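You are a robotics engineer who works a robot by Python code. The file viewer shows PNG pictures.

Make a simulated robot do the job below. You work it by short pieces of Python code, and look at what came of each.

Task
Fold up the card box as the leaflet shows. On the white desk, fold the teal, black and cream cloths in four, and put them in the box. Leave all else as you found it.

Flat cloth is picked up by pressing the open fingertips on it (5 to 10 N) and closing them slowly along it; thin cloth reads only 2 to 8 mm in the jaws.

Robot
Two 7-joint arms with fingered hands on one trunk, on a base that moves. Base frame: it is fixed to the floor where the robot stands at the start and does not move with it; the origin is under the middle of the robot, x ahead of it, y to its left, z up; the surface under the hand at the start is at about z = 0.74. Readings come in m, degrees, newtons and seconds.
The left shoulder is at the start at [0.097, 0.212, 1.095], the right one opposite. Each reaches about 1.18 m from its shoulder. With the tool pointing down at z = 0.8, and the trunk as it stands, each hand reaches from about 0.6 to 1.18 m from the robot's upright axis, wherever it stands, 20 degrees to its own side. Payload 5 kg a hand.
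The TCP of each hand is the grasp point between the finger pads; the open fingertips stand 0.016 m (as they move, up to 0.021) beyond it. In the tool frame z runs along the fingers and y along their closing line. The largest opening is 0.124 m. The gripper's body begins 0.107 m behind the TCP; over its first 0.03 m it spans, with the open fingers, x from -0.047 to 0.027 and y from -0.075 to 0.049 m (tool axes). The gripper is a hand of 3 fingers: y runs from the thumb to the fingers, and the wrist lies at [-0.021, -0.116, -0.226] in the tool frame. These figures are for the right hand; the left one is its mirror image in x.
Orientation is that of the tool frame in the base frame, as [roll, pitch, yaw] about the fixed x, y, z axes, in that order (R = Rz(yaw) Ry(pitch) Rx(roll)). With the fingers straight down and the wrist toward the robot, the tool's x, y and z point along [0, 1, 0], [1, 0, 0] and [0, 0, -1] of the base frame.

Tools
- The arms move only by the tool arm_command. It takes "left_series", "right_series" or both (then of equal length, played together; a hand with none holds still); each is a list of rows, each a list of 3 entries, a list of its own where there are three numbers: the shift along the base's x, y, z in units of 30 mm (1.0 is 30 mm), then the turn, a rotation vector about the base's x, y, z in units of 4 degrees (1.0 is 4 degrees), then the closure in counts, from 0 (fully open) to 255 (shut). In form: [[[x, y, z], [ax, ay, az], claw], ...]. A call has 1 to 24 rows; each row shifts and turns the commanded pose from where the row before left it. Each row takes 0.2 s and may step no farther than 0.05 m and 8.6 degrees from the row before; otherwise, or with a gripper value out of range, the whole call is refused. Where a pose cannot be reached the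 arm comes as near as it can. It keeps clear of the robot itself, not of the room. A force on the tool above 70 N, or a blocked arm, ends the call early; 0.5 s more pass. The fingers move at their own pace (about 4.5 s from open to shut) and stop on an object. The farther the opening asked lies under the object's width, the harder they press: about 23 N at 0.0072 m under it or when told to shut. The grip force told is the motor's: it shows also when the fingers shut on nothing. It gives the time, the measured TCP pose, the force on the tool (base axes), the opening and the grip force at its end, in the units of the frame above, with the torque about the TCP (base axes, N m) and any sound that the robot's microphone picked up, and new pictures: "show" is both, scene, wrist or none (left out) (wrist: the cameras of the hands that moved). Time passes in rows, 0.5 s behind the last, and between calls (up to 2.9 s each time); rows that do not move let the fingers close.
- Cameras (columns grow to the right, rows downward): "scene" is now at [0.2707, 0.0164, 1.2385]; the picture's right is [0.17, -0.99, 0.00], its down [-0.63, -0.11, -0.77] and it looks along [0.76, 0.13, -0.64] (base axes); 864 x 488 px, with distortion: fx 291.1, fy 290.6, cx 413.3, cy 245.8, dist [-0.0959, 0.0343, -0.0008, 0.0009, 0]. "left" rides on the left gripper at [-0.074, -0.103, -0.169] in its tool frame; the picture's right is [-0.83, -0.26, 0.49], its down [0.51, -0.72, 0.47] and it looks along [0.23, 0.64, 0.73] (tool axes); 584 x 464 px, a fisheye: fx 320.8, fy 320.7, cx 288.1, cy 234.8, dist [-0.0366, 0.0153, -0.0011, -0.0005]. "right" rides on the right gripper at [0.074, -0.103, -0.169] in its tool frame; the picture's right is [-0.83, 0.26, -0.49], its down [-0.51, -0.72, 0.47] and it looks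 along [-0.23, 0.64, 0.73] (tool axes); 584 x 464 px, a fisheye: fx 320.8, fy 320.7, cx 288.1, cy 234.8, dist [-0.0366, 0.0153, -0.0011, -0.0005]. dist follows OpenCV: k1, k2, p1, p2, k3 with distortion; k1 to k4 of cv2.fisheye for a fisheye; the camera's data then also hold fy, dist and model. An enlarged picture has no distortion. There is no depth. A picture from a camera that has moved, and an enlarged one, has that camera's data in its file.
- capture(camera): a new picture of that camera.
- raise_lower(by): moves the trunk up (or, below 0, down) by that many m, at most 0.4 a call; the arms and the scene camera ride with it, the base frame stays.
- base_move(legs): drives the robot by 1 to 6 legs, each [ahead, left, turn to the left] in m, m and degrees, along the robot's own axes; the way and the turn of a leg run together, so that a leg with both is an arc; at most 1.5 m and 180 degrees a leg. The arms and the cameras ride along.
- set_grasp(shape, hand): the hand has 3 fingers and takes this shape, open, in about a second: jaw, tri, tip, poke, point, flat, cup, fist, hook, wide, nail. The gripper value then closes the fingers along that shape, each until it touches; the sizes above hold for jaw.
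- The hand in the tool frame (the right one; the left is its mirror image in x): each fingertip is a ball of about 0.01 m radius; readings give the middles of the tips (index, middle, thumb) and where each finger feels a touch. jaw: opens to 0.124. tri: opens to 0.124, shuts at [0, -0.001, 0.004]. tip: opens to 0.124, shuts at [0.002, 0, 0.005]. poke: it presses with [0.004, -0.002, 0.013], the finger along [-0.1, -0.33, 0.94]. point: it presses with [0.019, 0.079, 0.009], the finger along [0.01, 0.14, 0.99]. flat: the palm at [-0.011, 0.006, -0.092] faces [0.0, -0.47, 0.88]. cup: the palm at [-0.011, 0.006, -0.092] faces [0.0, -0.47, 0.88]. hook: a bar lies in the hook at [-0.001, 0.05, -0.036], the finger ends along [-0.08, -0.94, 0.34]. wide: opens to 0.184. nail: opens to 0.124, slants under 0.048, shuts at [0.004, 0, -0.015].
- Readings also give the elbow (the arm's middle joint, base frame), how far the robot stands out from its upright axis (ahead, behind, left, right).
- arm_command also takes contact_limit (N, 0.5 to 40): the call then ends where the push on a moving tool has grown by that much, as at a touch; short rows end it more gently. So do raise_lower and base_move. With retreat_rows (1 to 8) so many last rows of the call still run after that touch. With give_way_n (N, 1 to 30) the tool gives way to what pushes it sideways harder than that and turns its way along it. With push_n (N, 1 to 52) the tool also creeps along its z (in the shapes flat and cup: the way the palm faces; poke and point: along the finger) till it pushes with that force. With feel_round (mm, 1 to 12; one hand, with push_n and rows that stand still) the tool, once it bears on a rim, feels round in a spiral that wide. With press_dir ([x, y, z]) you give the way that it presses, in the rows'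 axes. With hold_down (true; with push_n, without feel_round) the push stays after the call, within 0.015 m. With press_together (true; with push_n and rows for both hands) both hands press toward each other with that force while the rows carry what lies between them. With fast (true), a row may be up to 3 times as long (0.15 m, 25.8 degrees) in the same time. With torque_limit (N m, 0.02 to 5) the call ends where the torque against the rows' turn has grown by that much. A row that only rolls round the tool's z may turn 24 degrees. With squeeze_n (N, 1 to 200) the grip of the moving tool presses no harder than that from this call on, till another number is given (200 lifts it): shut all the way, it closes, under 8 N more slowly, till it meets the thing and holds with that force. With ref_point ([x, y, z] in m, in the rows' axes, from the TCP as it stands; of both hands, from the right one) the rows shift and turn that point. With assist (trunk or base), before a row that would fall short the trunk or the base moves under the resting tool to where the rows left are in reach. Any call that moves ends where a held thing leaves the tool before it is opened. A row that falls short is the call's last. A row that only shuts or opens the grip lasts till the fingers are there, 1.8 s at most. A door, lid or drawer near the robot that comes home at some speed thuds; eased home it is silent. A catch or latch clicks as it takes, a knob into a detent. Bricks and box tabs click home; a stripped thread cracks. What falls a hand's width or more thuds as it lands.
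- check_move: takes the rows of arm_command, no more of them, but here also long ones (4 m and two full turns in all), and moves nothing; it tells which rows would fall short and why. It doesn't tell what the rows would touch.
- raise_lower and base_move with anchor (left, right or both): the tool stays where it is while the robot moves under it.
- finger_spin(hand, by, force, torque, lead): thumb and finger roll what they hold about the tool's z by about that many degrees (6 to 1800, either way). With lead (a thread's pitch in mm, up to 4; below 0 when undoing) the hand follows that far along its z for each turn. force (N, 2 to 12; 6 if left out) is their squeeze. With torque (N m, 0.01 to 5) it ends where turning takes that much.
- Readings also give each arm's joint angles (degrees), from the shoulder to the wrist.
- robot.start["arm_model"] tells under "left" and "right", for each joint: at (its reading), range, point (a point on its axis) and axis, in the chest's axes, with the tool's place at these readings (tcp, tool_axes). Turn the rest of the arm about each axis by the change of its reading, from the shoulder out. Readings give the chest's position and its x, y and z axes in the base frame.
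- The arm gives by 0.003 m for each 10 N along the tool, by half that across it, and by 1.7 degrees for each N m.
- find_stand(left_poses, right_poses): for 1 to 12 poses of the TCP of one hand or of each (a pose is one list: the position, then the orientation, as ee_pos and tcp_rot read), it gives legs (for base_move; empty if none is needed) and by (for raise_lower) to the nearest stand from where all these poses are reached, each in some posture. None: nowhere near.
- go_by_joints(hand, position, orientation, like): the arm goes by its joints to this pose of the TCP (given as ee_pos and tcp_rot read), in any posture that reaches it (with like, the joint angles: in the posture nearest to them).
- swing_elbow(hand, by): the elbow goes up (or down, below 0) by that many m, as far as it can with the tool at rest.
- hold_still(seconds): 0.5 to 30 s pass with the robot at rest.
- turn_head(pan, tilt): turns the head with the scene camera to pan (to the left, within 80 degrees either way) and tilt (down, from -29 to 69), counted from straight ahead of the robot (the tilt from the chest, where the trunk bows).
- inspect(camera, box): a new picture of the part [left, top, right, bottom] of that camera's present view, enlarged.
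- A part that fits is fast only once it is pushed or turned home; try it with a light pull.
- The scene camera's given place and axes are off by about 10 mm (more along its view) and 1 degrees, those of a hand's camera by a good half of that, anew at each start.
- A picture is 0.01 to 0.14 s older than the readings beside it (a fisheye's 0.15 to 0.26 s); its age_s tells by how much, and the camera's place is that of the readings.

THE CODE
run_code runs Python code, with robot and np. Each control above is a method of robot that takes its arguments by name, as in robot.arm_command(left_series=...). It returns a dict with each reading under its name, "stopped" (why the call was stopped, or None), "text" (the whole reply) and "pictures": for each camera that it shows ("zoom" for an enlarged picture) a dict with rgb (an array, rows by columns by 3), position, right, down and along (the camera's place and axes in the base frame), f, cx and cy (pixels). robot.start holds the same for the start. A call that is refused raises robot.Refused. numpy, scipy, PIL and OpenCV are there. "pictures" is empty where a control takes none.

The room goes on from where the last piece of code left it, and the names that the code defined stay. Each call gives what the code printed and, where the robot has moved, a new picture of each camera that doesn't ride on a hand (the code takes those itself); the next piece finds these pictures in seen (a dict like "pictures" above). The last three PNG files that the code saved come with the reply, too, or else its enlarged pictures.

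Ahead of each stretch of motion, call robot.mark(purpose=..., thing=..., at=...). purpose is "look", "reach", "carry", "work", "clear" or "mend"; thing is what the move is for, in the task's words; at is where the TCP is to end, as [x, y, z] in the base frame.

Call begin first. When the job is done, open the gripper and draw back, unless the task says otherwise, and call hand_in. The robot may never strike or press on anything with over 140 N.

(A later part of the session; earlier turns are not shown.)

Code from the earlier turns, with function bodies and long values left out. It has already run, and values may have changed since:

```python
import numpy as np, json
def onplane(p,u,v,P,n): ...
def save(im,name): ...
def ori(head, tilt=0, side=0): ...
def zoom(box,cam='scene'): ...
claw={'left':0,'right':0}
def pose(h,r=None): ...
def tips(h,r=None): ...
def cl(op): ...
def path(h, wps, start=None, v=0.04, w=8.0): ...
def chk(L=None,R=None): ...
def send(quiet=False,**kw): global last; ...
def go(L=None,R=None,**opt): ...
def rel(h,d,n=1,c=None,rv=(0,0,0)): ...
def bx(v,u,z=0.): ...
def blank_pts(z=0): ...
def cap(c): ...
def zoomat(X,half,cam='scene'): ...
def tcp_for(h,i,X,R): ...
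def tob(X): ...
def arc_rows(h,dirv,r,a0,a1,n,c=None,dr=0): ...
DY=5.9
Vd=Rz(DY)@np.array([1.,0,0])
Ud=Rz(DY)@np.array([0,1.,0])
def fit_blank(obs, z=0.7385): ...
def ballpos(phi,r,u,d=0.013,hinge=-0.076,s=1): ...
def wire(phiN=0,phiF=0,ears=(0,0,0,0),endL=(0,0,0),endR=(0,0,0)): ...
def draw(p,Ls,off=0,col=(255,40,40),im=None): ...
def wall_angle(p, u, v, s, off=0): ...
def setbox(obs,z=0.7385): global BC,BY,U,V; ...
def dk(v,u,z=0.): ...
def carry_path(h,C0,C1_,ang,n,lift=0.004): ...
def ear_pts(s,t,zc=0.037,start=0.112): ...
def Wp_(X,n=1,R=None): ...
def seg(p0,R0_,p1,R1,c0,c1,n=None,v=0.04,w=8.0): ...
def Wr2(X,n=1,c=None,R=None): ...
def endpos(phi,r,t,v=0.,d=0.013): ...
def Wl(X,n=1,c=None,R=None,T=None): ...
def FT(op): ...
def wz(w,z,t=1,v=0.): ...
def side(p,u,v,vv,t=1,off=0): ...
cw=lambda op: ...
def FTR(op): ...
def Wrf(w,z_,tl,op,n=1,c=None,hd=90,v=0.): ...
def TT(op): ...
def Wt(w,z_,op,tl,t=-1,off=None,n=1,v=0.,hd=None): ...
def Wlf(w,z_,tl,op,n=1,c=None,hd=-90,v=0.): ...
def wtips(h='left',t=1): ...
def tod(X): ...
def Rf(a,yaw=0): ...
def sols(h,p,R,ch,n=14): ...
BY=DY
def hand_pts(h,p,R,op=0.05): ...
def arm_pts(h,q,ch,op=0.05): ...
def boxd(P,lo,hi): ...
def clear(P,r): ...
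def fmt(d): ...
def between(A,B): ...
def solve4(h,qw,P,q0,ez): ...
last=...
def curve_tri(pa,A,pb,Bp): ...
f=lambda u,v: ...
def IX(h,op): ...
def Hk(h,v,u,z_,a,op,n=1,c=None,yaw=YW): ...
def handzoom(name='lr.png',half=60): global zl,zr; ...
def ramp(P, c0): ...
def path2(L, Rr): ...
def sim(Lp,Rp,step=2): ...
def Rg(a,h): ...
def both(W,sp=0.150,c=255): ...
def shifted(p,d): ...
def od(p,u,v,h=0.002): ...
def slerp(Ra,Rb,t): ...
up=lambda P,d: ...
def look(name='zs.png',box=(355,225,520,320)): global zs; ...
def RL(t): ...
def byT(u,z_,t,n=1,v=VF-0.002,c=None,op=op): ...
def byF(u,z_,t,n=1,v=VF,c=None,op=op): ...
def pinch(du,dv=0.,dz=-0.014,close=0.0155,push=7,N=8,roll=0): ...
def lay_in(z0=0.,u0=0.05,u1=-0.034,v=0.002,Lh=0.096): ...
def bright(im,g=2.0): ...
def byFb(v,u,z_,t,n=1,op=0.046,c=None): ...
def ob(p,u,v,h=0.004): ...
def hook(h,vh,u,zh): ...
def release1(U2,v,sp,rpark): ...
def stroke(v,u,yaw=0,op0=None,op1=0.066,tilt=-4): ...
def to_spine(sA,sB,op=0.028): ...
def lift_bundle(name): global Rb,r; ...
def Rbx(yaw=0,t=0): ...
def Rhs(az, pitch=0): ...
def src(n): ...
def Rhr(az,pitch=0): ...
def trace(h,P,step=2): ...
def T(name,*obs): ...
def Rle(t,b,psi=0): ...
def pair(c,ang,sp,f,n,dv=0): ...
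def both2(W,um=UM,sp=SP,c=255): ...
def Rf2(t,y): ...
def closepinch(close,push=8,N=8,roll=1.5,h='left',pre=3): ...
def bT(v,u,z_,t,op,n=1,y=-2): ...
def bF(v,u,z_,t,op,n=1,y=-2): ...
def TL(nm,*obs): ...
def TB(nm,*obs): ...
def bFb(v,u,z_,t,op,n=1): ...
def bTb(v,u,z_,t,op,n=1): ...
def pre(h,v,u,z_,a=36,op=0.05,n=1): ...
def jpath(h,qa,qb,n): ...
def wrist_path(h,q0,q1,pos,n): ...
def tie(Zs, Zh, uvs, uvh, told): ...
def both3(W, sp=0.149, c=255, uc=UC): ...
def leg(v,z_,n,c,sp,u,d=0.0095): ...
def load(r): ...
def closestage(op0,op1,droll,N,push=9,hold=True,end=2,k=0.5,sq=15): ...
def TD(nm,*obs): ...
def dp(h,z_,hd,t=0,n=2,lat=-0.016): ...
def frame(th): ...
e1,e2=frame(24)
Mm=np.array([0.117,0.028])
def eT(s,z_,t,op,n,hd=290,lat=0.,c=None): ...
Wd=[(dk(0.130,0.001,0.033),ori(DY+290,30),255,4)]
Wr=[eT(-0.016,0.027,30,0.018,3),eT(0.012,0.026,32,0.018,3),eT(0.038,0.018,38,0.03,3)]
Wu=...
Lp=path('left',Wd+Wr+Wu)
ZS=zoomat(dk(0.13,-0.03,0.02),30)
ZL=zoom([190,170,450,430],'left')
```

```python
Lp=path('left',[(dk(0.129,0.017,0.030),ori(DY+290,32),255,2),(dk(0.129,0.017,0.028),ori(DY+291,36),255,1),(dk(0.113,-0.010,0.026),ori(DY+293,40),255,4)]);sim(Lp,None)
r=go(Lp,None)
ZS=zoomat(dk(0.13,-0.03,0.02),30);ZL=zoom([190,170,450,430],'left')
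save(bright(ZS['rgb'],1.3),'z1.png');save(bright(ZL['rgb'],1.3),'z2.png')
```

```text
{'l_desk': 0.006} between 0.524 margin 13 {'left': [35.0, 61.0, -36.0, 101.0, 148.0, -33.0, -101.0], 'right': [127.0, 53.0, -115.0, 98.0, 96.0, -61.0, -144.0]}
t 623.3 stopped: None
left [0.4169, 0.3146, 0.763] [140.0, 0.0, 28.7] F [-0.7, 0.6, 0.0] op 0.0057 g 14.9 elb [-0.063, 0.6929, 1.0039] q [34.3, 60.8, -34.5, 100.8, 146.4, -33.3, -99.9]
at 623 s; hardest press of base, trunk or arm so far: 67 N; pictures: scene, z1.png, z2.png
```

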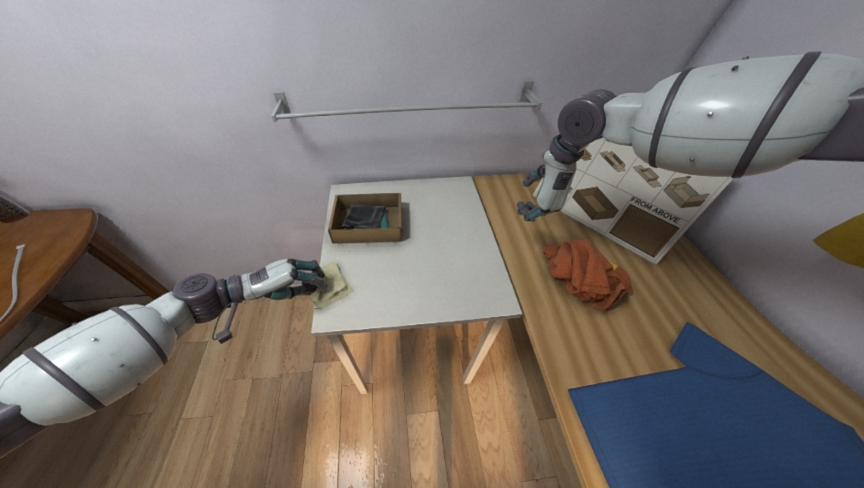

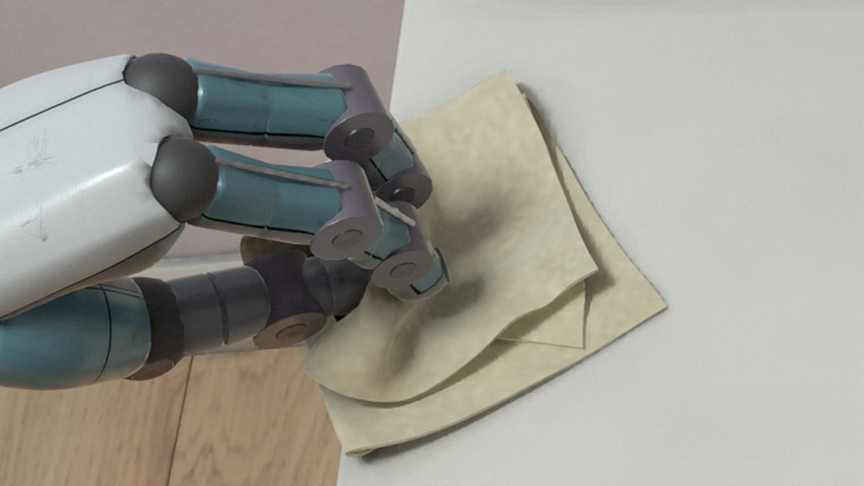

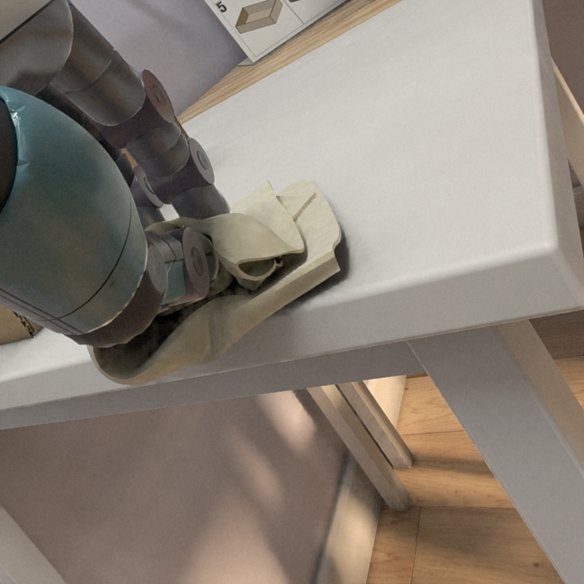

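```python
Rk=ori(DY+293,-3)
Lp=path('left',[(dk(0.113,-0.011,0.027),ori(DY+293,10),255,4),(dk(0.113,-0.011,0.020),Rk,255,2)])
r=go(Lp,None)
d=-Rk[:,1]*[1,1,0];d/=np.linalg.norm(d);op0=last['left_opening'];op1=0.056;N=8
rw=rel('left',[0,0,0],3,255)
for k in range(1,N+1): rw+=rel('left',d*(op1-op0)/2/N,1,cl(op0+(op1-op0)*k/N))
rw+=rel('left',[0,0,0],1,cl(op1))
if not r['stopped']: r=send(left_series=rw,push_n=3)
print([tod(t).round(4) for t in tips('left')])
ZS=zoomat(dk(0.13,-0.03,0.02),30);ZL=zoom([170,130,450,410],'left')
save(bright(ZS['rgb'],1.3),'z1.png');save(bright(ZL['rgb'],1.3),'z2.png')
```

```text
t 625.1 stopped: None
left [0.4185, 0.3139, 0.756] [-177.0, -0.1, 28.8] F [0.4, 0.5, 0.4] op 0.0057 g 15.4 elb [0.056, 0.6961, 1.08] q [70.4, 62.7, -66.1, 109.5, 77.6, -47.6, -22.3]
t 628.0 stopped: None
left [0.4065, 0.3361, 0.7563] [-177.1, 0.0, 28.8] F [0.1, 0.2, 0.5] op 0.0542 g 0.1 elb [0.039, 0.7069, 1.0911] q [69.0, 65.5, -65.5, 110.3, 79.8, -46.3, -24.8]
[array([ 0.1103, -0.0247,  0.0138]), array([ 0.1337, -0.0165,  0.0139]), array([0.0896, 0.0479, 0.0188])]
at 628 s; hardest press of base, trunk or arm so far: 67 N; pictures: scene, z1.png, z2.png
```

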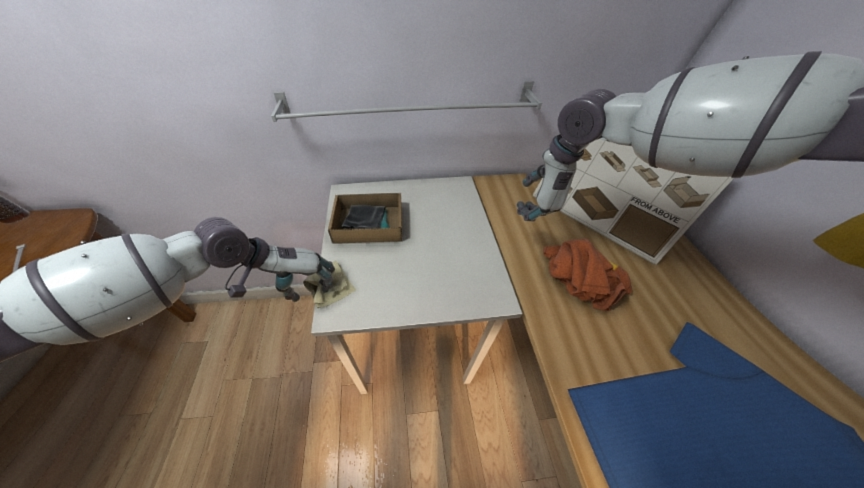

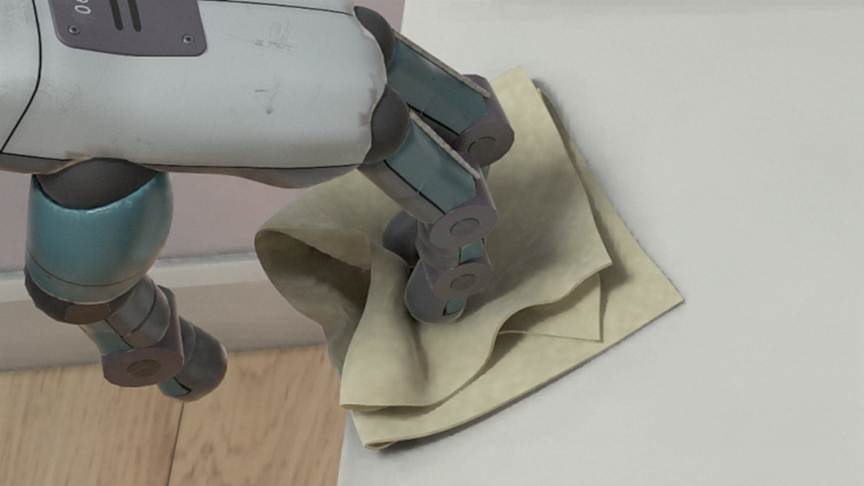

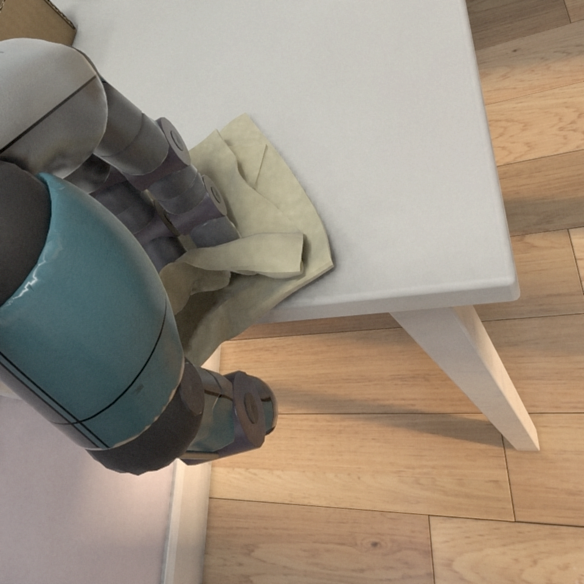

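```python
print('lower fold');curve_tri(ZS,[(350,410),(338,385),(328,345),(318,322),(290,298),(265,268)],ZL,[(332,267),(300,287),(265,311),(240,332),(218,352),(200,367),(185,372)])
print('upper fold');curve_tri(ZS,[(342,400),(352,355),(365,310),(372,262)],ZL,[(302,275),(265,277),(225,272),(190,265),(172,265),(160,280)])
print('desk edge',od(ZL,300,318,0),od(ZL,400,311,0),od(ZS,342,440,0),'B',od(ZS,683,300));TD('F',(ZS,364,445),(ZL,332,267))
```

```text
lower fold
   (350, 410) [292. 292.] [ 0.0795 -0.0002  0.0024] [0.0001, 0.0001]
   (338, 385) [272. 306.] [0.0887 0.0047 0.0025] [0.0002, 0.0002]
   (328, 345) [235. 336.] [ 0.1107  0.0134 -0.0076] [0.0001, 0.0001]
   (318, 322) [217. 353.] [ 0.1221  0.0192 -0.0115] [0.0001, 0.0001]
   (290, 298) [195. 369.] [ 0.1282  0.0274 -0.0046] [0.0, 0.0]
   (265, 268) [185. 372.] [0.1277 0.0314 0.0093] [0.0033, 0.0033]
upper fold
   (342, 400) [289. 276.] [ 0.0753 -0.0018  0.0162] [0.0001, 0.0001]
   (352, 355) [254. 276.] [ 0.0904 -0.0033  0.0173] [0.0002, 0.0002]
   (365, 310) [218. 270.] [ 0.1055 -0.0063  0.0201] [0.0002, 0.0002]
   (372, 262) [182. 265.] [ 0.1196 -0.0084  0.026 ] [0.0, 0.0]
desk edge [0.0772 0.0101] [0.0373 0.0107] [0.0702 0.0018] B [ 0.1107 -0.105 ]
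F [ 0.0622 -0.0076  0.0073] [0.0013, 0.0013]
at 628 s; hardest press of base, trunk or arm so far: 67 N; pictures: none, as the robot has not moved
```

```python
rw=rel('left',[0,0,0],5)+rel('left',Ud*0.014+Vd*0.002,5,None,(0,0,-8))+rel('left',[0,0,0],1)
r=send(left_series=rw,push_n=4)
print([tod(t).round(4) for t in tips('left')])
ZS=zoomat(dk(0.13,-0.02,0.01),26);ZL=zoom([190,170,430,410],'left')
save(bright(ZS['rgb'],1.3),'z1.png');save(bright(ZL['rgb'],1.3),'z2.png')
```

```text
t 630.7 stopped: None
left [0.4067, 0.3496, 0.7554] [-177.1, 0.1, 20.9] F [0.1, -0.5, 3.1] op 0.0556 g 0.0 elb [0.041, 0.7069, 1.0912] q [69.5, 65.3, -64.9, 107.3, 87.9, -49.4, -38.6]
[array([ 0.1067, -0.0118,  0.013 ]), array([ 0.1305, -0.0049,  0.0121]), array([0.0955, 0.0636, 0.0171])]
at 631 s; hardest press of base, trunk or arm so far: 67 N; pictures: scene, z1.png, z2.png
```

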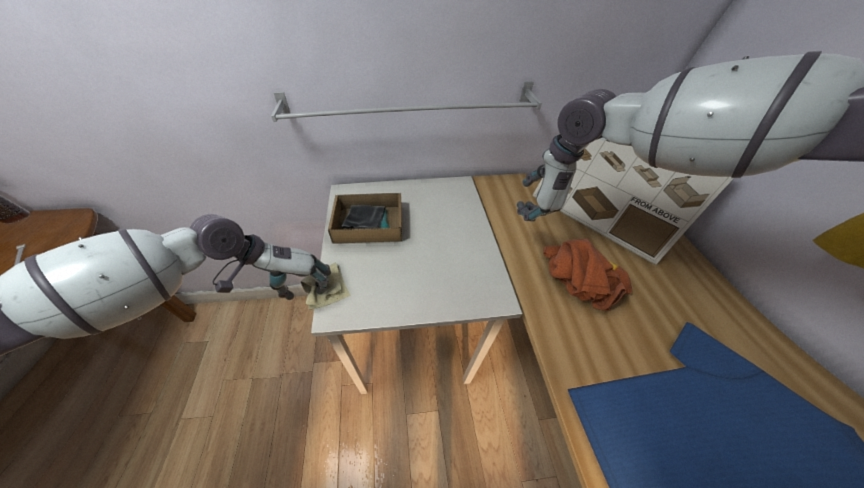

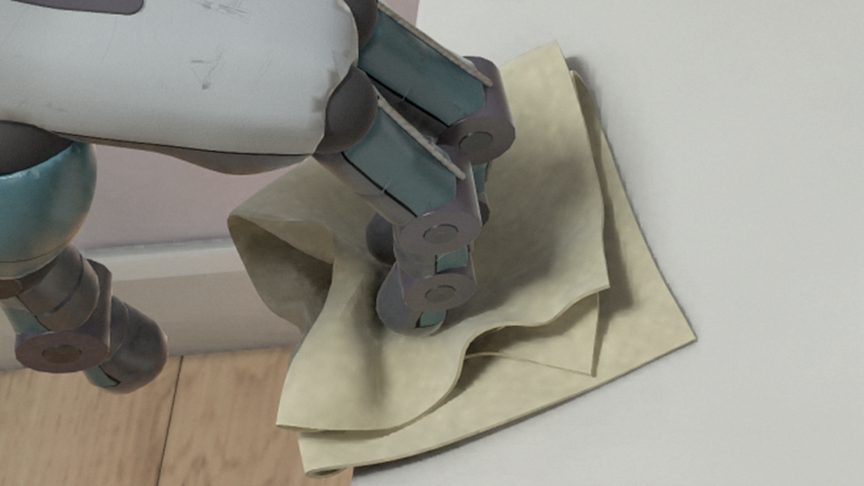

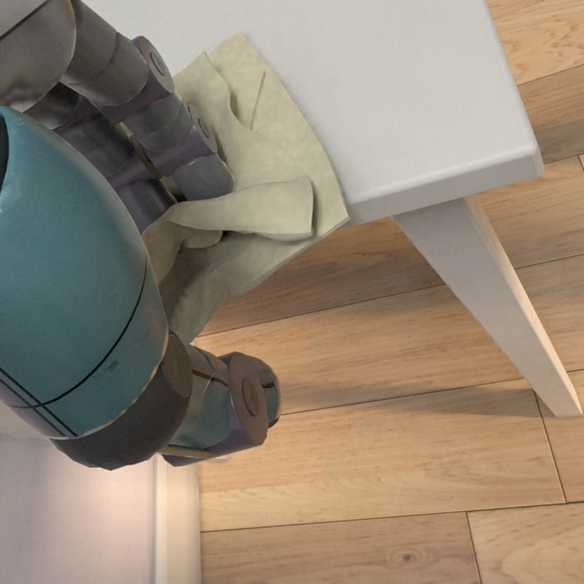

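```python
print('lower fold');curve_tri(ZS,[(302,460),(298,433),(298,358),(299,328),(270,308),(243,265)],ZL,[(348,219),(310,245),(270,272),(230,298),(205,325),(190,345),(175,350)])
print('upper fold');curve_tri(ZS,[(278,420),(288,375),(310,325),(330,280),(333,235)],ZL,[(310,238),(270,236),(225,231),(190,224),(170,218),(150,235)])
print('desk edge',od(ZL,400,186,0),od(ZL,500,155,0),od(ZL,400,212,-0.02),'B',od(ZS,697,339),od(ZL,243,33));TD('F',(ZS,304,474),(ZL,348,219))
```

```text
lower fold
   (302, 460) [326. 234.] [0.0683 0.0152 0.0016] [0.0, 0.0]
   (298, 433) [304. 249.] [0.0774 0.0179 0.0003] [0.0002, 0.0002]
   (298, 358) [239. 292.] [ 0.1076  0.0245 -0.0087] [0.0002, 0.0002]
   (299, 328) [216. 313.] [ 0.1214  0.028  -0.0152] [0.0001, 0.0001]
   (270, 308) [199. 334.] [ 0.1263  0.0357 -0.0107] [0.0, 0.0]
   (243, 265) [175. 350.] [ 0.1338  0.0422 -0.0021] [0.0021, 0.0021]
upper fold
   (278, 420) [299. 237.] [0.0743 0.0193 0.0135] [0.0002, 0.0002]
   (288, 375) [260. 235.] [0.0858 0.017  0.0177] [0.0001, 0.0001]
   (310, 325) [218. 230.] [0.1    0.0123 0.0201] [0.0001, 0.0001]
   (330, 280) [183. 222.] [0.1118 0.0075 0.0234] [0.0001, 0.0001]
   (333, 235) [150. 235.] [0.1263 0.0086 0.0231] [0.0007, 0.0007]
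desk edge [0.0411 0.0042] [0.0086 0.0029] [0.0466 0.0042] B [ 0.0962 -0.0915] [ 0.0927 -0.086 ]
F [0.0604 0.013  0.0054] [0.0014, 0.0014]
at 631 s; hardest press of base, trunk or arm so far: 67 N; pictures: none, as the robot has not moved
```

```python
e1,e2=frame(15);O2=np.array([0.1146,-0.0095])
def TF(ts,tz,fs,fz,n,hd=285):
    dd=np.hypot(ts-fs,fz-tz);t=np.degrees(np.arctan2(fz-tz,ts-fs)+0.0016/dd);op=dd-0.0208;R=ori(DY+hd,t);q=O2+e2*ts
    return (dk(q[0],q[1],tz)-R@TT(op),R,cl(op),n)
def lin(P,c0):
    out=[];i=0
    while i<len(P):
        j=i
        while j+1<len(P) and P[j+1][2]==P[i][2]: j+=1
        for k in range(i,j+1): out.append((P[k][0],P[k][1],int(round(c0+(P[i][2]-c0)*(k-i+1)/(j-i+1)))))
        c0=P[i][2];i=j+1
    return out
W=[TF(0.070,0.018,-0.005,0.024,1),TF(0.062,-0.004,-0.012,0.025,3),TF(0.042,-0.029,-0.022,0.026,3),TF(0.0275,-0.029,-0.032,0.026,3),TF(0.0275,-0.004,-0.022,0.025,4),TF(0.025,0.011,-0.012,0.019,5)]
Lp=lin(path('left',W),claw['left']);trace('left',Lp,3);chk(Lp)
robot.mark(purpose='reach',thing='cream cloth',at=list(Lp[-1][0]))
r=go(Lp,None,contact_limit=12)
print([tod(t).round(4) for t in tips('left')])
ZS=zoomat(dk(0.13,-0.02,0.01),26);ZL=zoom([190,170,430,410],'left')
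save(bright(ZS['rgb'],1.3),'z1.png');save(bright(ZL['rgb'],1.3),'z2.png')
```

```text
0 [ 68.  66. -64. 107.  93. -46. -43.] 0.0 37 [0.03 0.71 1.09]
3 [ 58.  68. -57. 103. 117. -37. -68.] 0.0 41 [-0.    0.72  1.08]
6 [ 43.  62. -43.  96. 144. -41. -99.] 0.0 20 [-0.03  0.7   1.02]
9 [  38.   57.  -37.   92.  149.  -47. -106.] 0.0 15 [-0.04  0.67  0.98]
12 [ 40.  59. -39.  95. 142. -43. -99.] 0.0 22 [-0.04  0.68  1.  ]
15 [ 47.  63. -46. 100. 131. -38. -85.] 0.0 33 [-0.02  0.7   1.03]
18 [ 57.  65. -56. 103. 115. -37. -67.] 0.0 41 [0.01 0.71 1.06]
19 [ 60.  65. -58. 104. 109. -38. -60.] 0.0 40 [0.01 0.71 1.07]
20 rows: every row is in reach
left fingertips at the last pose, as now bent (base frame): [[0.421, 0.285, 0.758], [0.444, 0.293, 0.76], [0.403, 0.357, 0.741]]
t 635.6 stopped: None
left [0.4164, 0.3228, 0.7535] [165.9, 0.0, 21.0] F [0.1, 0.7, 0.1] op 0.0193 g 9.6 elb [0.0091, 0.705, 1.0599] q [56.8, 64.6, -53.9, 104.3, 106.4, -39.5, -58.9]
[array([ 0.108 , -0.0184,  0.017 ]), array([ 0.1323, -0.0138,  0.017 ]), array([0.1083, 0.0124, 0.0107])]
at 636 s; hardest press of base, trunk or arm so far: 67 N; pictures: scene, z1.png, z2.png
```

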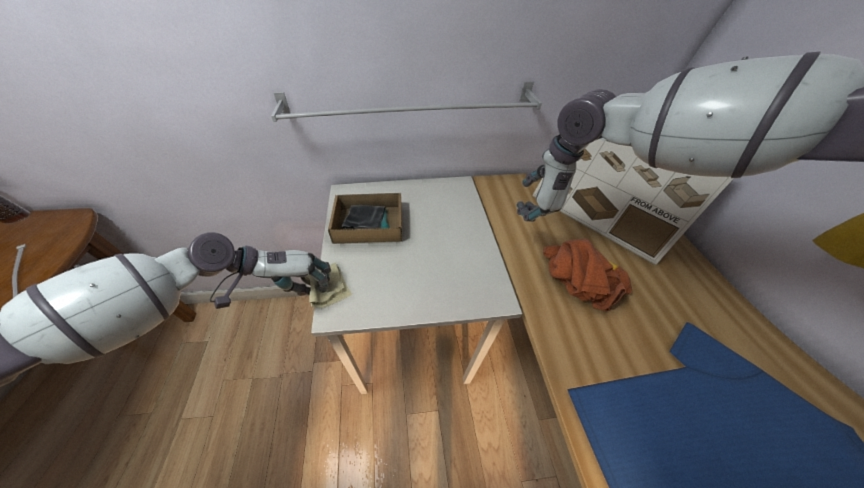

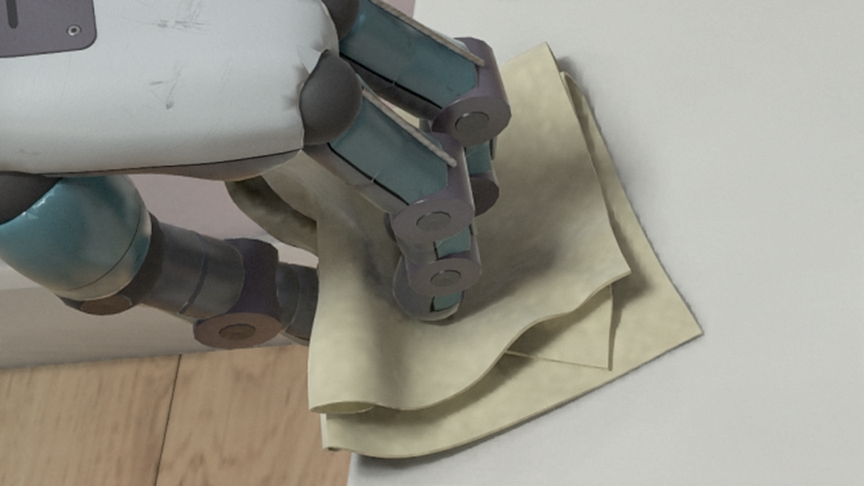

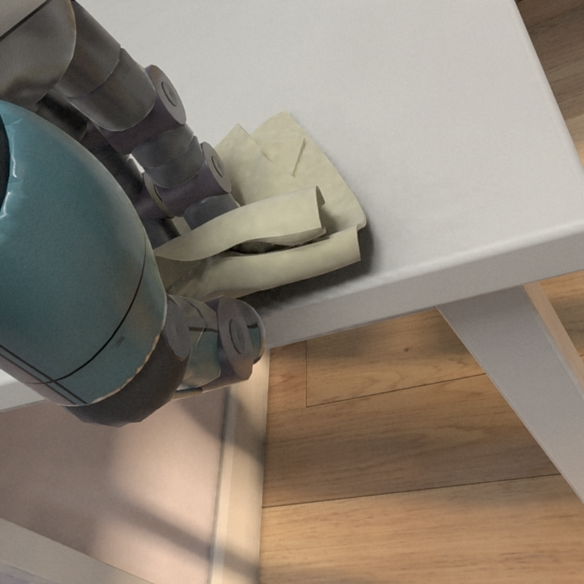

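```python
dv=Vd*e2[0]+Ud*e2[1]
r=send(left_series=rel('left',-dv*0.007+[0,0,0.002],3,255)+rel('left',[0,0,0],3,255),squeeze_n=20)
print([tod(t).round(4) for t in tips('left')],r['left_fingertips'])
d0=tod(pose('left')[0]);Rk=pose('left')[1]
robot.mark(purpose='carry',thing='cream cloth',at=list(bx(0,0.03,0.05)))
r=go(path('left',[(dk(d0[0]+0.002,d0[1]-0.008,0.05),Rk,255,3)]),None)
ZS=zoomat(dk(0.13,-0.03,0.02),26);ZL=zoom([190,170,430,410],'left')
save(bright(ZS['rgb'],1.3),'z1.png');save(bright(ZL['rgb'],1.3),'z2.png')
```

```text
t 637.9 stopped: None
left [0.4186, 0.3161, 0.7564] [165.7, 0.0, 21.0] F [0.2, 0.4, 0.2] op 0.0063 g 20.0 elb [0.0119, 0.703, 1.058] q [57.3, 64.1, -54.0, 104.5, 105.5, -39.5, -57.7]
   left_mean force : [0.05, 0.36, 0.21]
   right_mean force : [-0.46, -0.41, 0.26]
[array([ 0.1085, -0.0222,  0.0182]), array([ 0.1318, -0.0132,  0.0192]), array([ 0.1112, -0.0017,  0.0155])] [[-0.0091, 0.0108, 0.0045], [0.0157, 0.0084, 0.0029], [-0.0012, -0.0084, 0.0024]]
t 638.9 stopped: None
left [0.4213, 0.3083, 0.7865] [165.8, -0.1, 21.0] F [-0.4, 0.4, 0.2] op 0.0063 g 19.9 elb [0.0171, 0.7068, 1.0711] q [60.2, 65.0, -54.9, 106.9, 104.3, -40.2, -53.7]
at 639 s; hardest press of base, trunk or arm so far: 67 N; pictures: scene, z1.png, z2.png
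```

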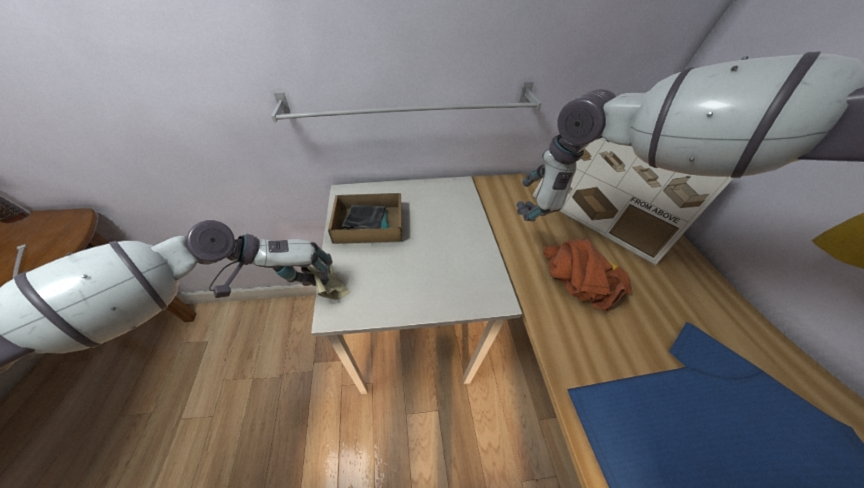

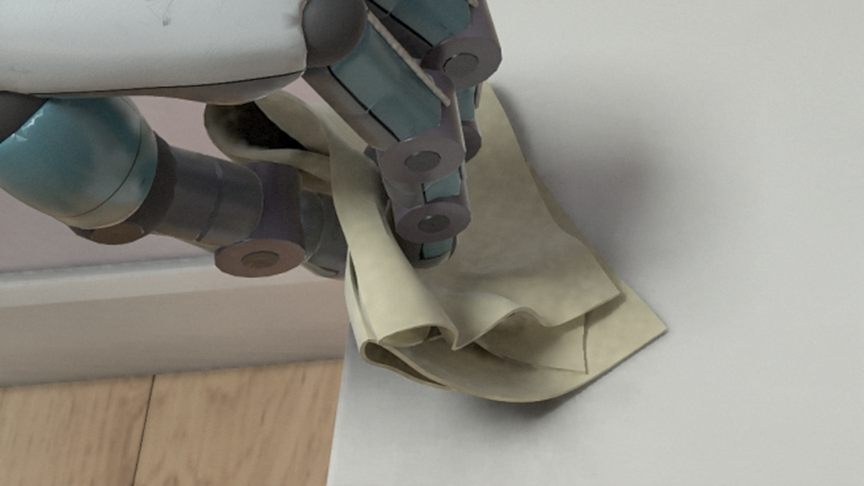

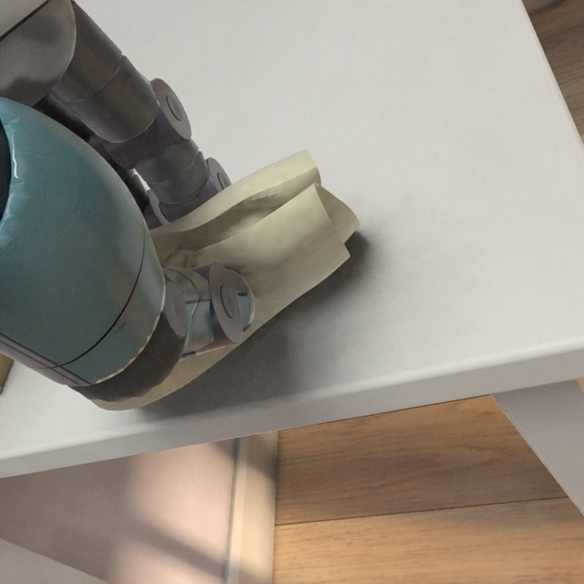

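```python
Lp=path('left',[(dk(0.120,-0.035,0.08),slerp(Rk,ori(DY+280,8),0.4),255,2),(dk(0.124,-0.055,0.108),slerp(Rk,ori(DY+280,8),0.8),255,2),(dk(0.135,-0.07,0.145),ori(DY+278,8),255,2)])
r=go(Lp,None)
ZS=zoomat(dk(0.135,-0.075,0.09),28);ZL=zoom([190,170,430,410],'left')
save(bright(ZS['rgb'],1.3),'z1.png');save(bright(ZL['rgb'],1.3),'z2.png')
```

```text
t 640.5 stopped: None
left [0.445, 0.2566, 0.8818] [171.9, 0.1, 14.1] F [0.2, 0.5, 0.1] op 0.0063 g 20.4 elb [0.085, 0.682, 1.0831] q [74.0, 59.4, -56.5, 109.2, 97.4, -55.6, -40.9]
at 641 s; hardest press of base, trunk or arm so far: 67 N; pictures: scene, z1.png, z2.png
```

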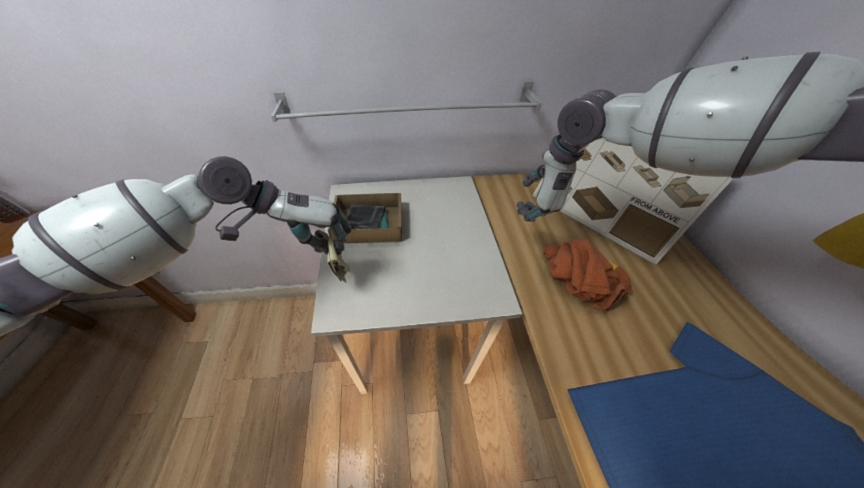

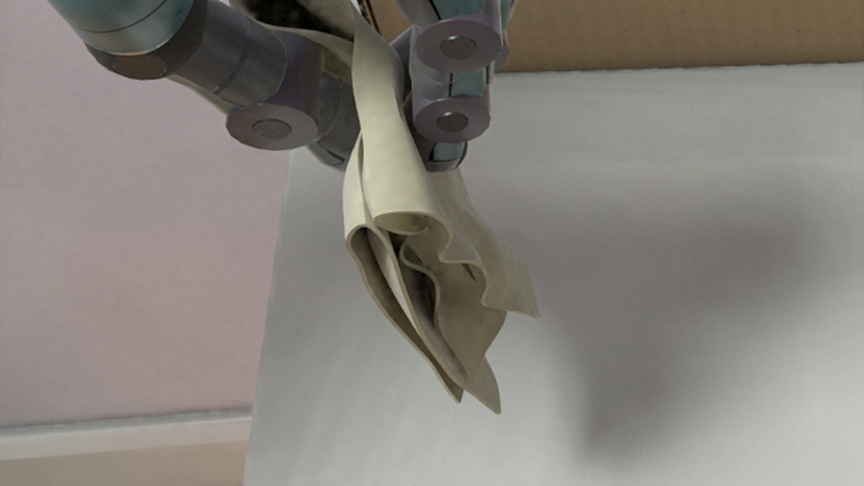

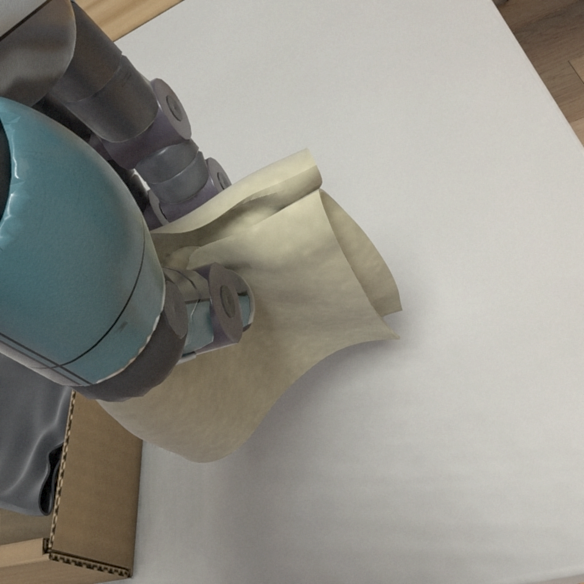

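```python
pl,Rl=pose('left')
TL('L1',(ZS,459,403),(ZL,399,339));TL('L2',(ZS,499,413),(ZL,401,310));TL('lower fold end',(ZS,352,232),(ZL,320,190));TL('upper fold end',(ZS,392,217),(ZL,309,149))
for nm,q in (('L4',(538,317)),('L3',(507,312))): print(nm,[(Rl.T@(onplane(ZS,*q,pl+Rl[:,0]*x,Rl[:,0])-pl)).round(3).tolist() for x in (-0.045,-0.03)])
for q in ((200,461),(100,402)): print(q,[(Rl.T@(onplane(ZL,*q,pl+Rl[:,1]*y,Rl[:,1])-pl)).round(3).tolist() for y in (-0.03,-0.015,0)])
ZB=zoomat(bx(0,0,0.02),26);save(bright(ZB['rgb'],1.6),'z1.png')
Lc=cap('left');save(bright(Lc['rgb'],1.5),'z2.png')
```

```text
L1 [-0.034 -0.013  0.088] [0.0022, 0.0022]
L2 [-0.04  -0.002  0.09 ] [0.0019, 0.0019]
lower fold end [-0.049 -0.005 -0.018] [0.0002, 0.0002]
upper fold end [-0.052  0.007 -0.022] [0.0004, 0.0004]
L4 [[-0.045, 0.025, 0.042], [-0.03, 0.02, 0.061]]
L3 [[-0.045, 0.018, 0.036], [-0.03, 0.013, 0.055]]
(200, 461) [[0.056, -0.03, 0.072], [0.081, -0.015, 0.118], [0.105, 0.0, 0.163]]
(100, 402) [[0.038, -0.03, -0.014], [0.06, -0.015, 0.016], [0.081, -0.0, 0.046]]
at 642 s; hardest press of base, trunk or arm so far: 67 N; pictures: z1.png, z2.png
```

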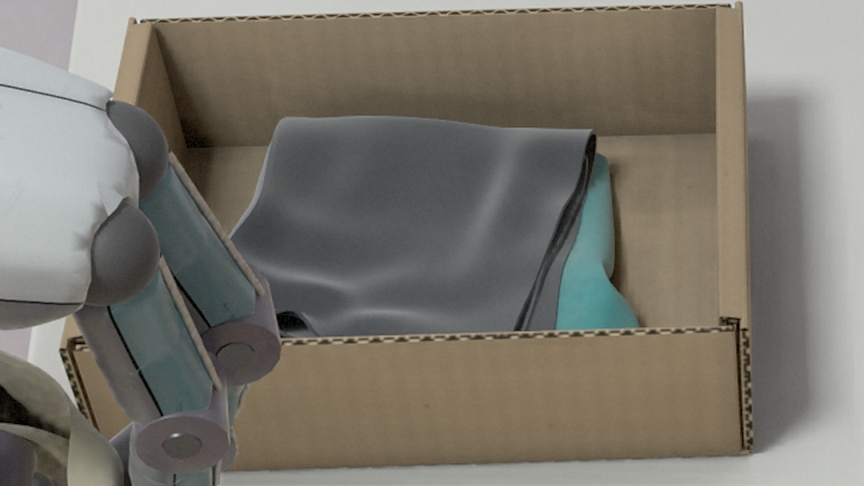

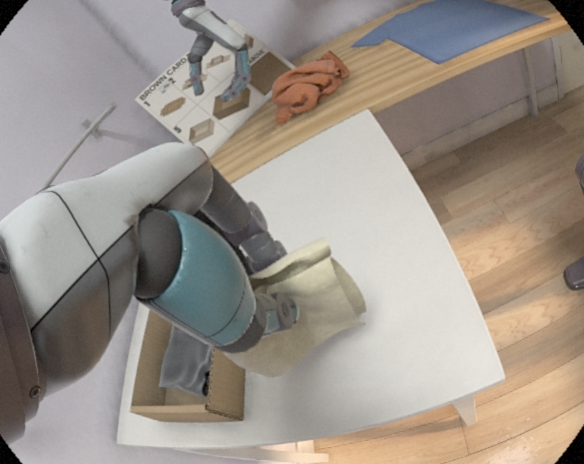

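```python
Rk=pose('left')[1];Rb1=ori(BY-90,12)
Lp=path('left',[(dk(0.19,-0.105,0.18),slerp(Rk,Rb1,0.4),255,3),(bx(-0.045,-0.035,0.182),slerp(Rk,Rb1,0.9),255,4),(bx(-0.003,-0.047,0.172),Rb1,255,3),(bx(-0.003,-0.048,0.134),Rb1,255,3)])
sim(Lp,None)
robot.mark(purpose='carry',thing='cream cloth',at=list(bx(-0.003,0.034,0.052)))
r=go(Lp,None)
ZS=zoomat(bx(0,-0.02,0.06),30);ZL=zoom([180,160,460,440],'left')
save(bright(ZS['rgb'],1.6),'z1.png');save(bright(ZL['rgb'],1.5),'z2.png')
```

```text
{'l_desk': 0.12, 'l_box': 0.058, 'l_rail': 0.053} between 0.331 margin 38 {'left': [88.0, 28.0, -56.0, 61.0, 104.0, -73.0, -69.0], 'right': [127.0, 53.0, -115.0, 98.0, 96.0, -61.0, -144.0]}
t 644.7 stopped: None
left [0.6637, 0.1643, 0.8721] [167.9, 0.1, 1.4] F [0.0, 0.7, 0.1] op 0.0063 g 20.2 elb [0.2669, 0.4831, 1.0599] q [88.1, 27.9, -56.5, 61.0, 104.4, -73.0, -69.5]
at 645 s; hardest press of base, trunk or arm so far: 67 N; pictures: scene, z1.png, z2.png
```

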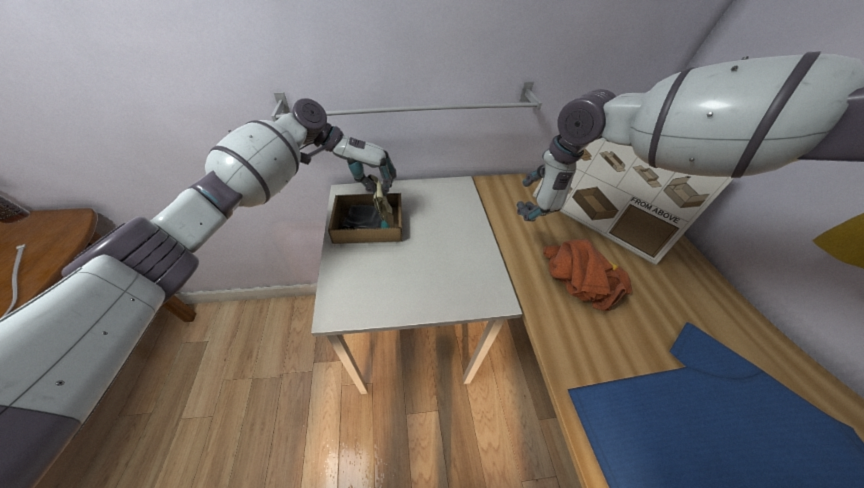

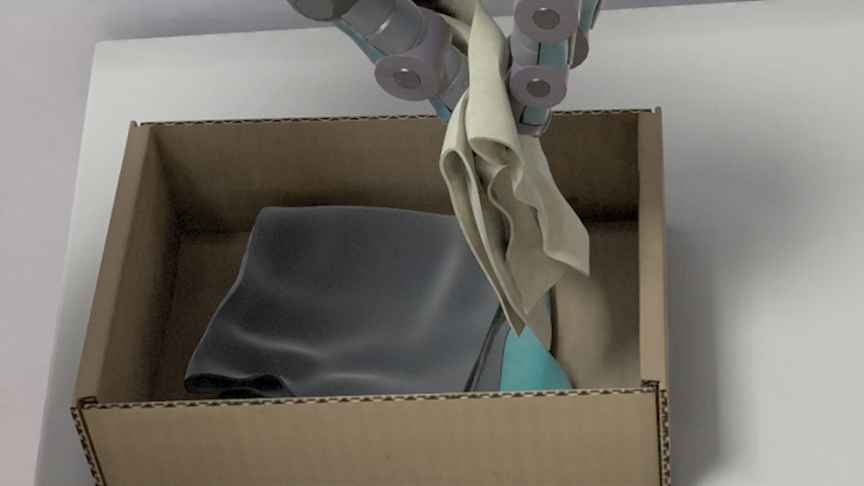

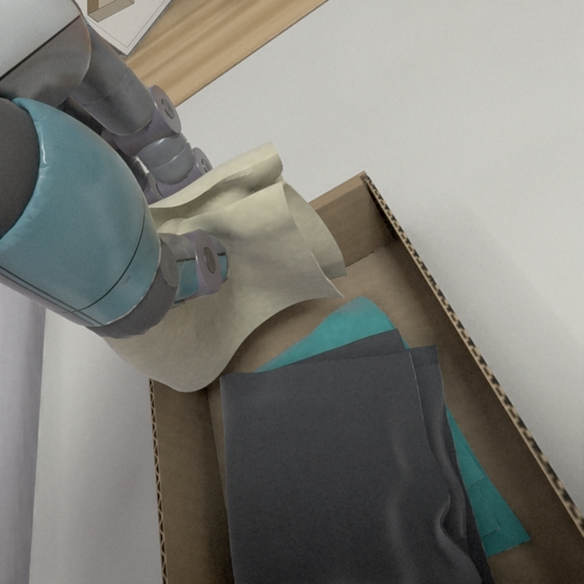

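```python
TB('L1',(ZS,519,337),(ZL,343,297));TB('L2',(ZS,550,349),(ZL,346,275));TB('black fold end',(ZS,186,385),(ZL,460,584))
print('black edge',[ob(ZL,*q,h=0.02).tolist() for q in((221,376),(300,365),(396,329),(436,347))],[ob(ZL,*q,h=0.03).tolist() for q in((221,376),(300,365),(396,329),(436,347))])
print('black edge scene',[ob(ZS,*q,h=0.02).tolist() for q in((505,310),(470,388),(500,388))],[ob(ZS,*q,h=0.03).tolist() for q in((505,310),(470,388),(500,388))])
```

```text
L1 [-0.035 -0.049  0.046] [0.0021, 0.0021]
L2 [-0.041 -0.061  0.045] [0.0023, 0.0023]
black fold end [-0.037  0.069  0.031] [0.0063, 0.0063]
black edge [[0.0524, -0.0511], [0.0041, -0.0376], [-0.0508, -0.0339], [-0.0643, -0.018]] [[0.0473, -0.0454], [0.0009, -0.0324], [-0.0519, -0.0289], [-0.0649, -0.0136]]
black edge scene [[0.0078, -0.0409], [-0.034, -0.0298], [-0.0342, -0.0412]] [[-0.0025, -0.0422], [-0.0437, -0.0314], [-0.0438, -0.0425]]
at 645 s; hardest press of base, trunk or arm so far: 67 N; pictures: none, as the robot has not moved
```

```python
W=[(-0.042,0.116,12,2),(-0.034,0.106,12,1),(-0.012,0.094,12,2),(0.010,0.079,11,2),(0.028,0.064,8,2),(0.039,0.051,4,2)]
Lp=path('left',[(bx(-0.003,u,z_),ori(BY-90,t),255,n) for u,z_,t,n in W])
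r=go(Lp,None)
ZS=zoomat(bx(0,0,0.04),28);ZL=zoom([180,130,440,390],'left')
save(bright(ZS['rgb'],1.6),'z1.png');save(bright(ZL['rgb'],1.5),'z2.png')
```

```text
t 647.6 stopped: None
left [0.6613, 0.2507, 0.7894] [176.0, 0.0, 1.3] F [0.0, 0.4, 0.0] op 0.0063 g 19.7 elb [0.254, 0.4982, 1.049] q [86.2, 30.0, -59.0, 55.6, 100.4, -74.2, -76.3]
at 648 s; hardest press of base, trunk or arm so far: 67 N; pictures: scene, z1.png, z2.png
```

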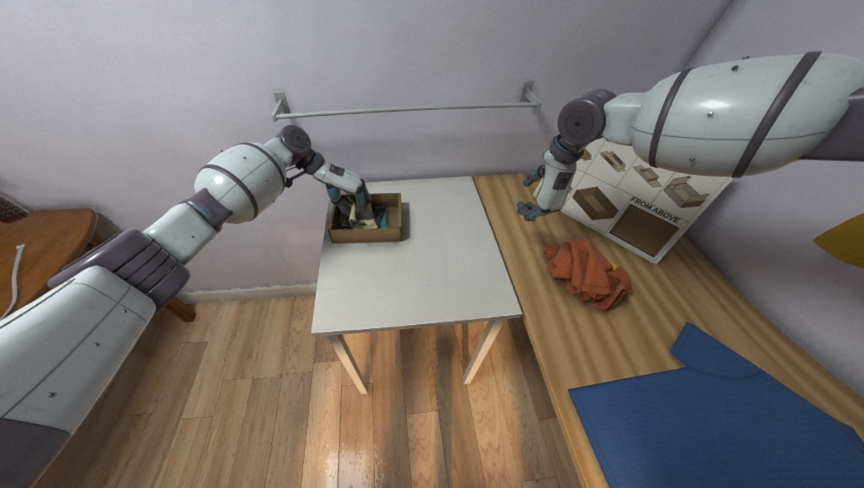

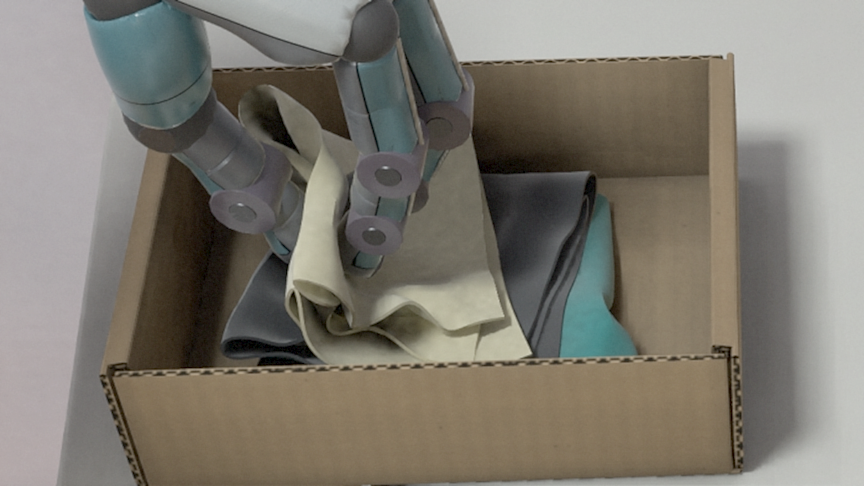

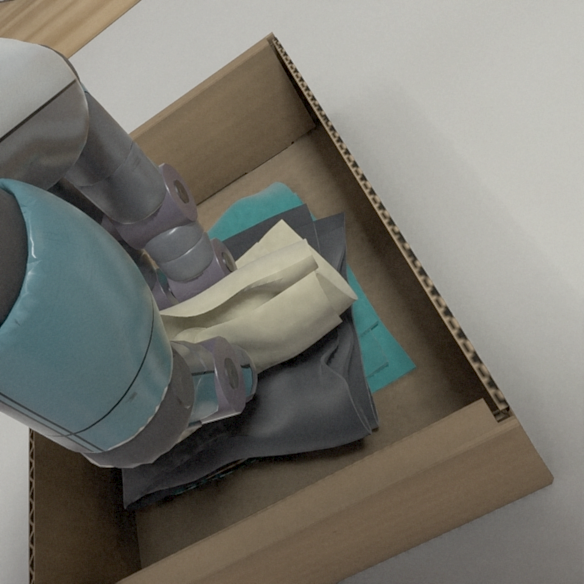

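```python
TB('L2 corner',(ZS,531,356),(ZL,281,219));TB('upper fold end',(ZS,300,287),(ZL,312,250));TB('lower fold end',(ZS,290,300),(ZL,318,270));TB('apex',(ZS,245,100),(ZL,170,400))
print('spine end',[ob(ZS,470,135,h).tolist() for h in(0.03,0.04,0.05)],'L4',[ob(ZS,505,318,h).tolist() for h in(0.025,0.035)],'L3',ob(ZS,473,362,0.027))
print([tob(t).round(4) for t in tips('left')])
```

```text
L2 corner [-0.036 -0.03   0.019] [0.0014, 0.0014]
upper fold end [-0.053  0.04   0.072] [0.0008, 0.0008]
lower fold end [-0.052  0.044  0.066] [0.0001, 0.0001]
apex [0.006 0.066 0.09 ] [0.0113, 0.0113]
spine end [[0.0711, -0.0025], [0.0596, -0.0045], [0.0482, -0.0065]] L4 [[-0.0209, -0.0214], [-0.0308, -0.0231]] L3 [-0.0441 -0.0121]
[array([-0.0121,  0.0279,  0.0472]), array([0.0127, 0.0303, 0.0486]), array([-0.0041,  0.0472,  0.0479])]
at 648 s; hardest press of base, trunk or arm so far: 67 N; pictures: none, as the robot has not moved
```

```python
W=[(0.018,0.080,8,-3,2),(-0.012,0.110,11,-8,2),(-0.036,0.122,12,-12,2),(-0.046,0.116,12,-12,1),(-0.042,0.106,13,-12,1),(-0.024,0.093,15,-12,2),(-0.006,0.078,17,-12,2),(0.008,0.064,18,-12,2),(0.018,0.050,18,-12,2)]
Lp=path('left',[(bx(-0.004,u,z_),ori(BY-90+y,t),255,n) for u,z_,t,y,n in W])
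robot.mark(purpose='mend',thing='cream cloth',at=list(Lp[-1][0]))
r=go(Lp,None)
ZS=zoomat(bx(0,0,0.04),28);ZL=zoom([180,130,440,390],'left')
save(bright(ZS['rgb'],1.6),'z1.png');save(bright(ZL['rgb'],1.5),'z2.png')
```

```text
t 651.3 stopped: None
left [0.6608, 0.2295, 0.7881] [162.3, -0.3, -10.5] F [0.0, 0.3, 0.1] op 0.0061 g 20.0 elb [0.279, 0.441, 1.0471] q [87.2, 22.4, -53.9, 37.7, 110.1, -86.6, -97.3]
at 651 s; hardest press of base, trunk or arm so far: 67 N; pictures: scene, z1.png, z2.png
```

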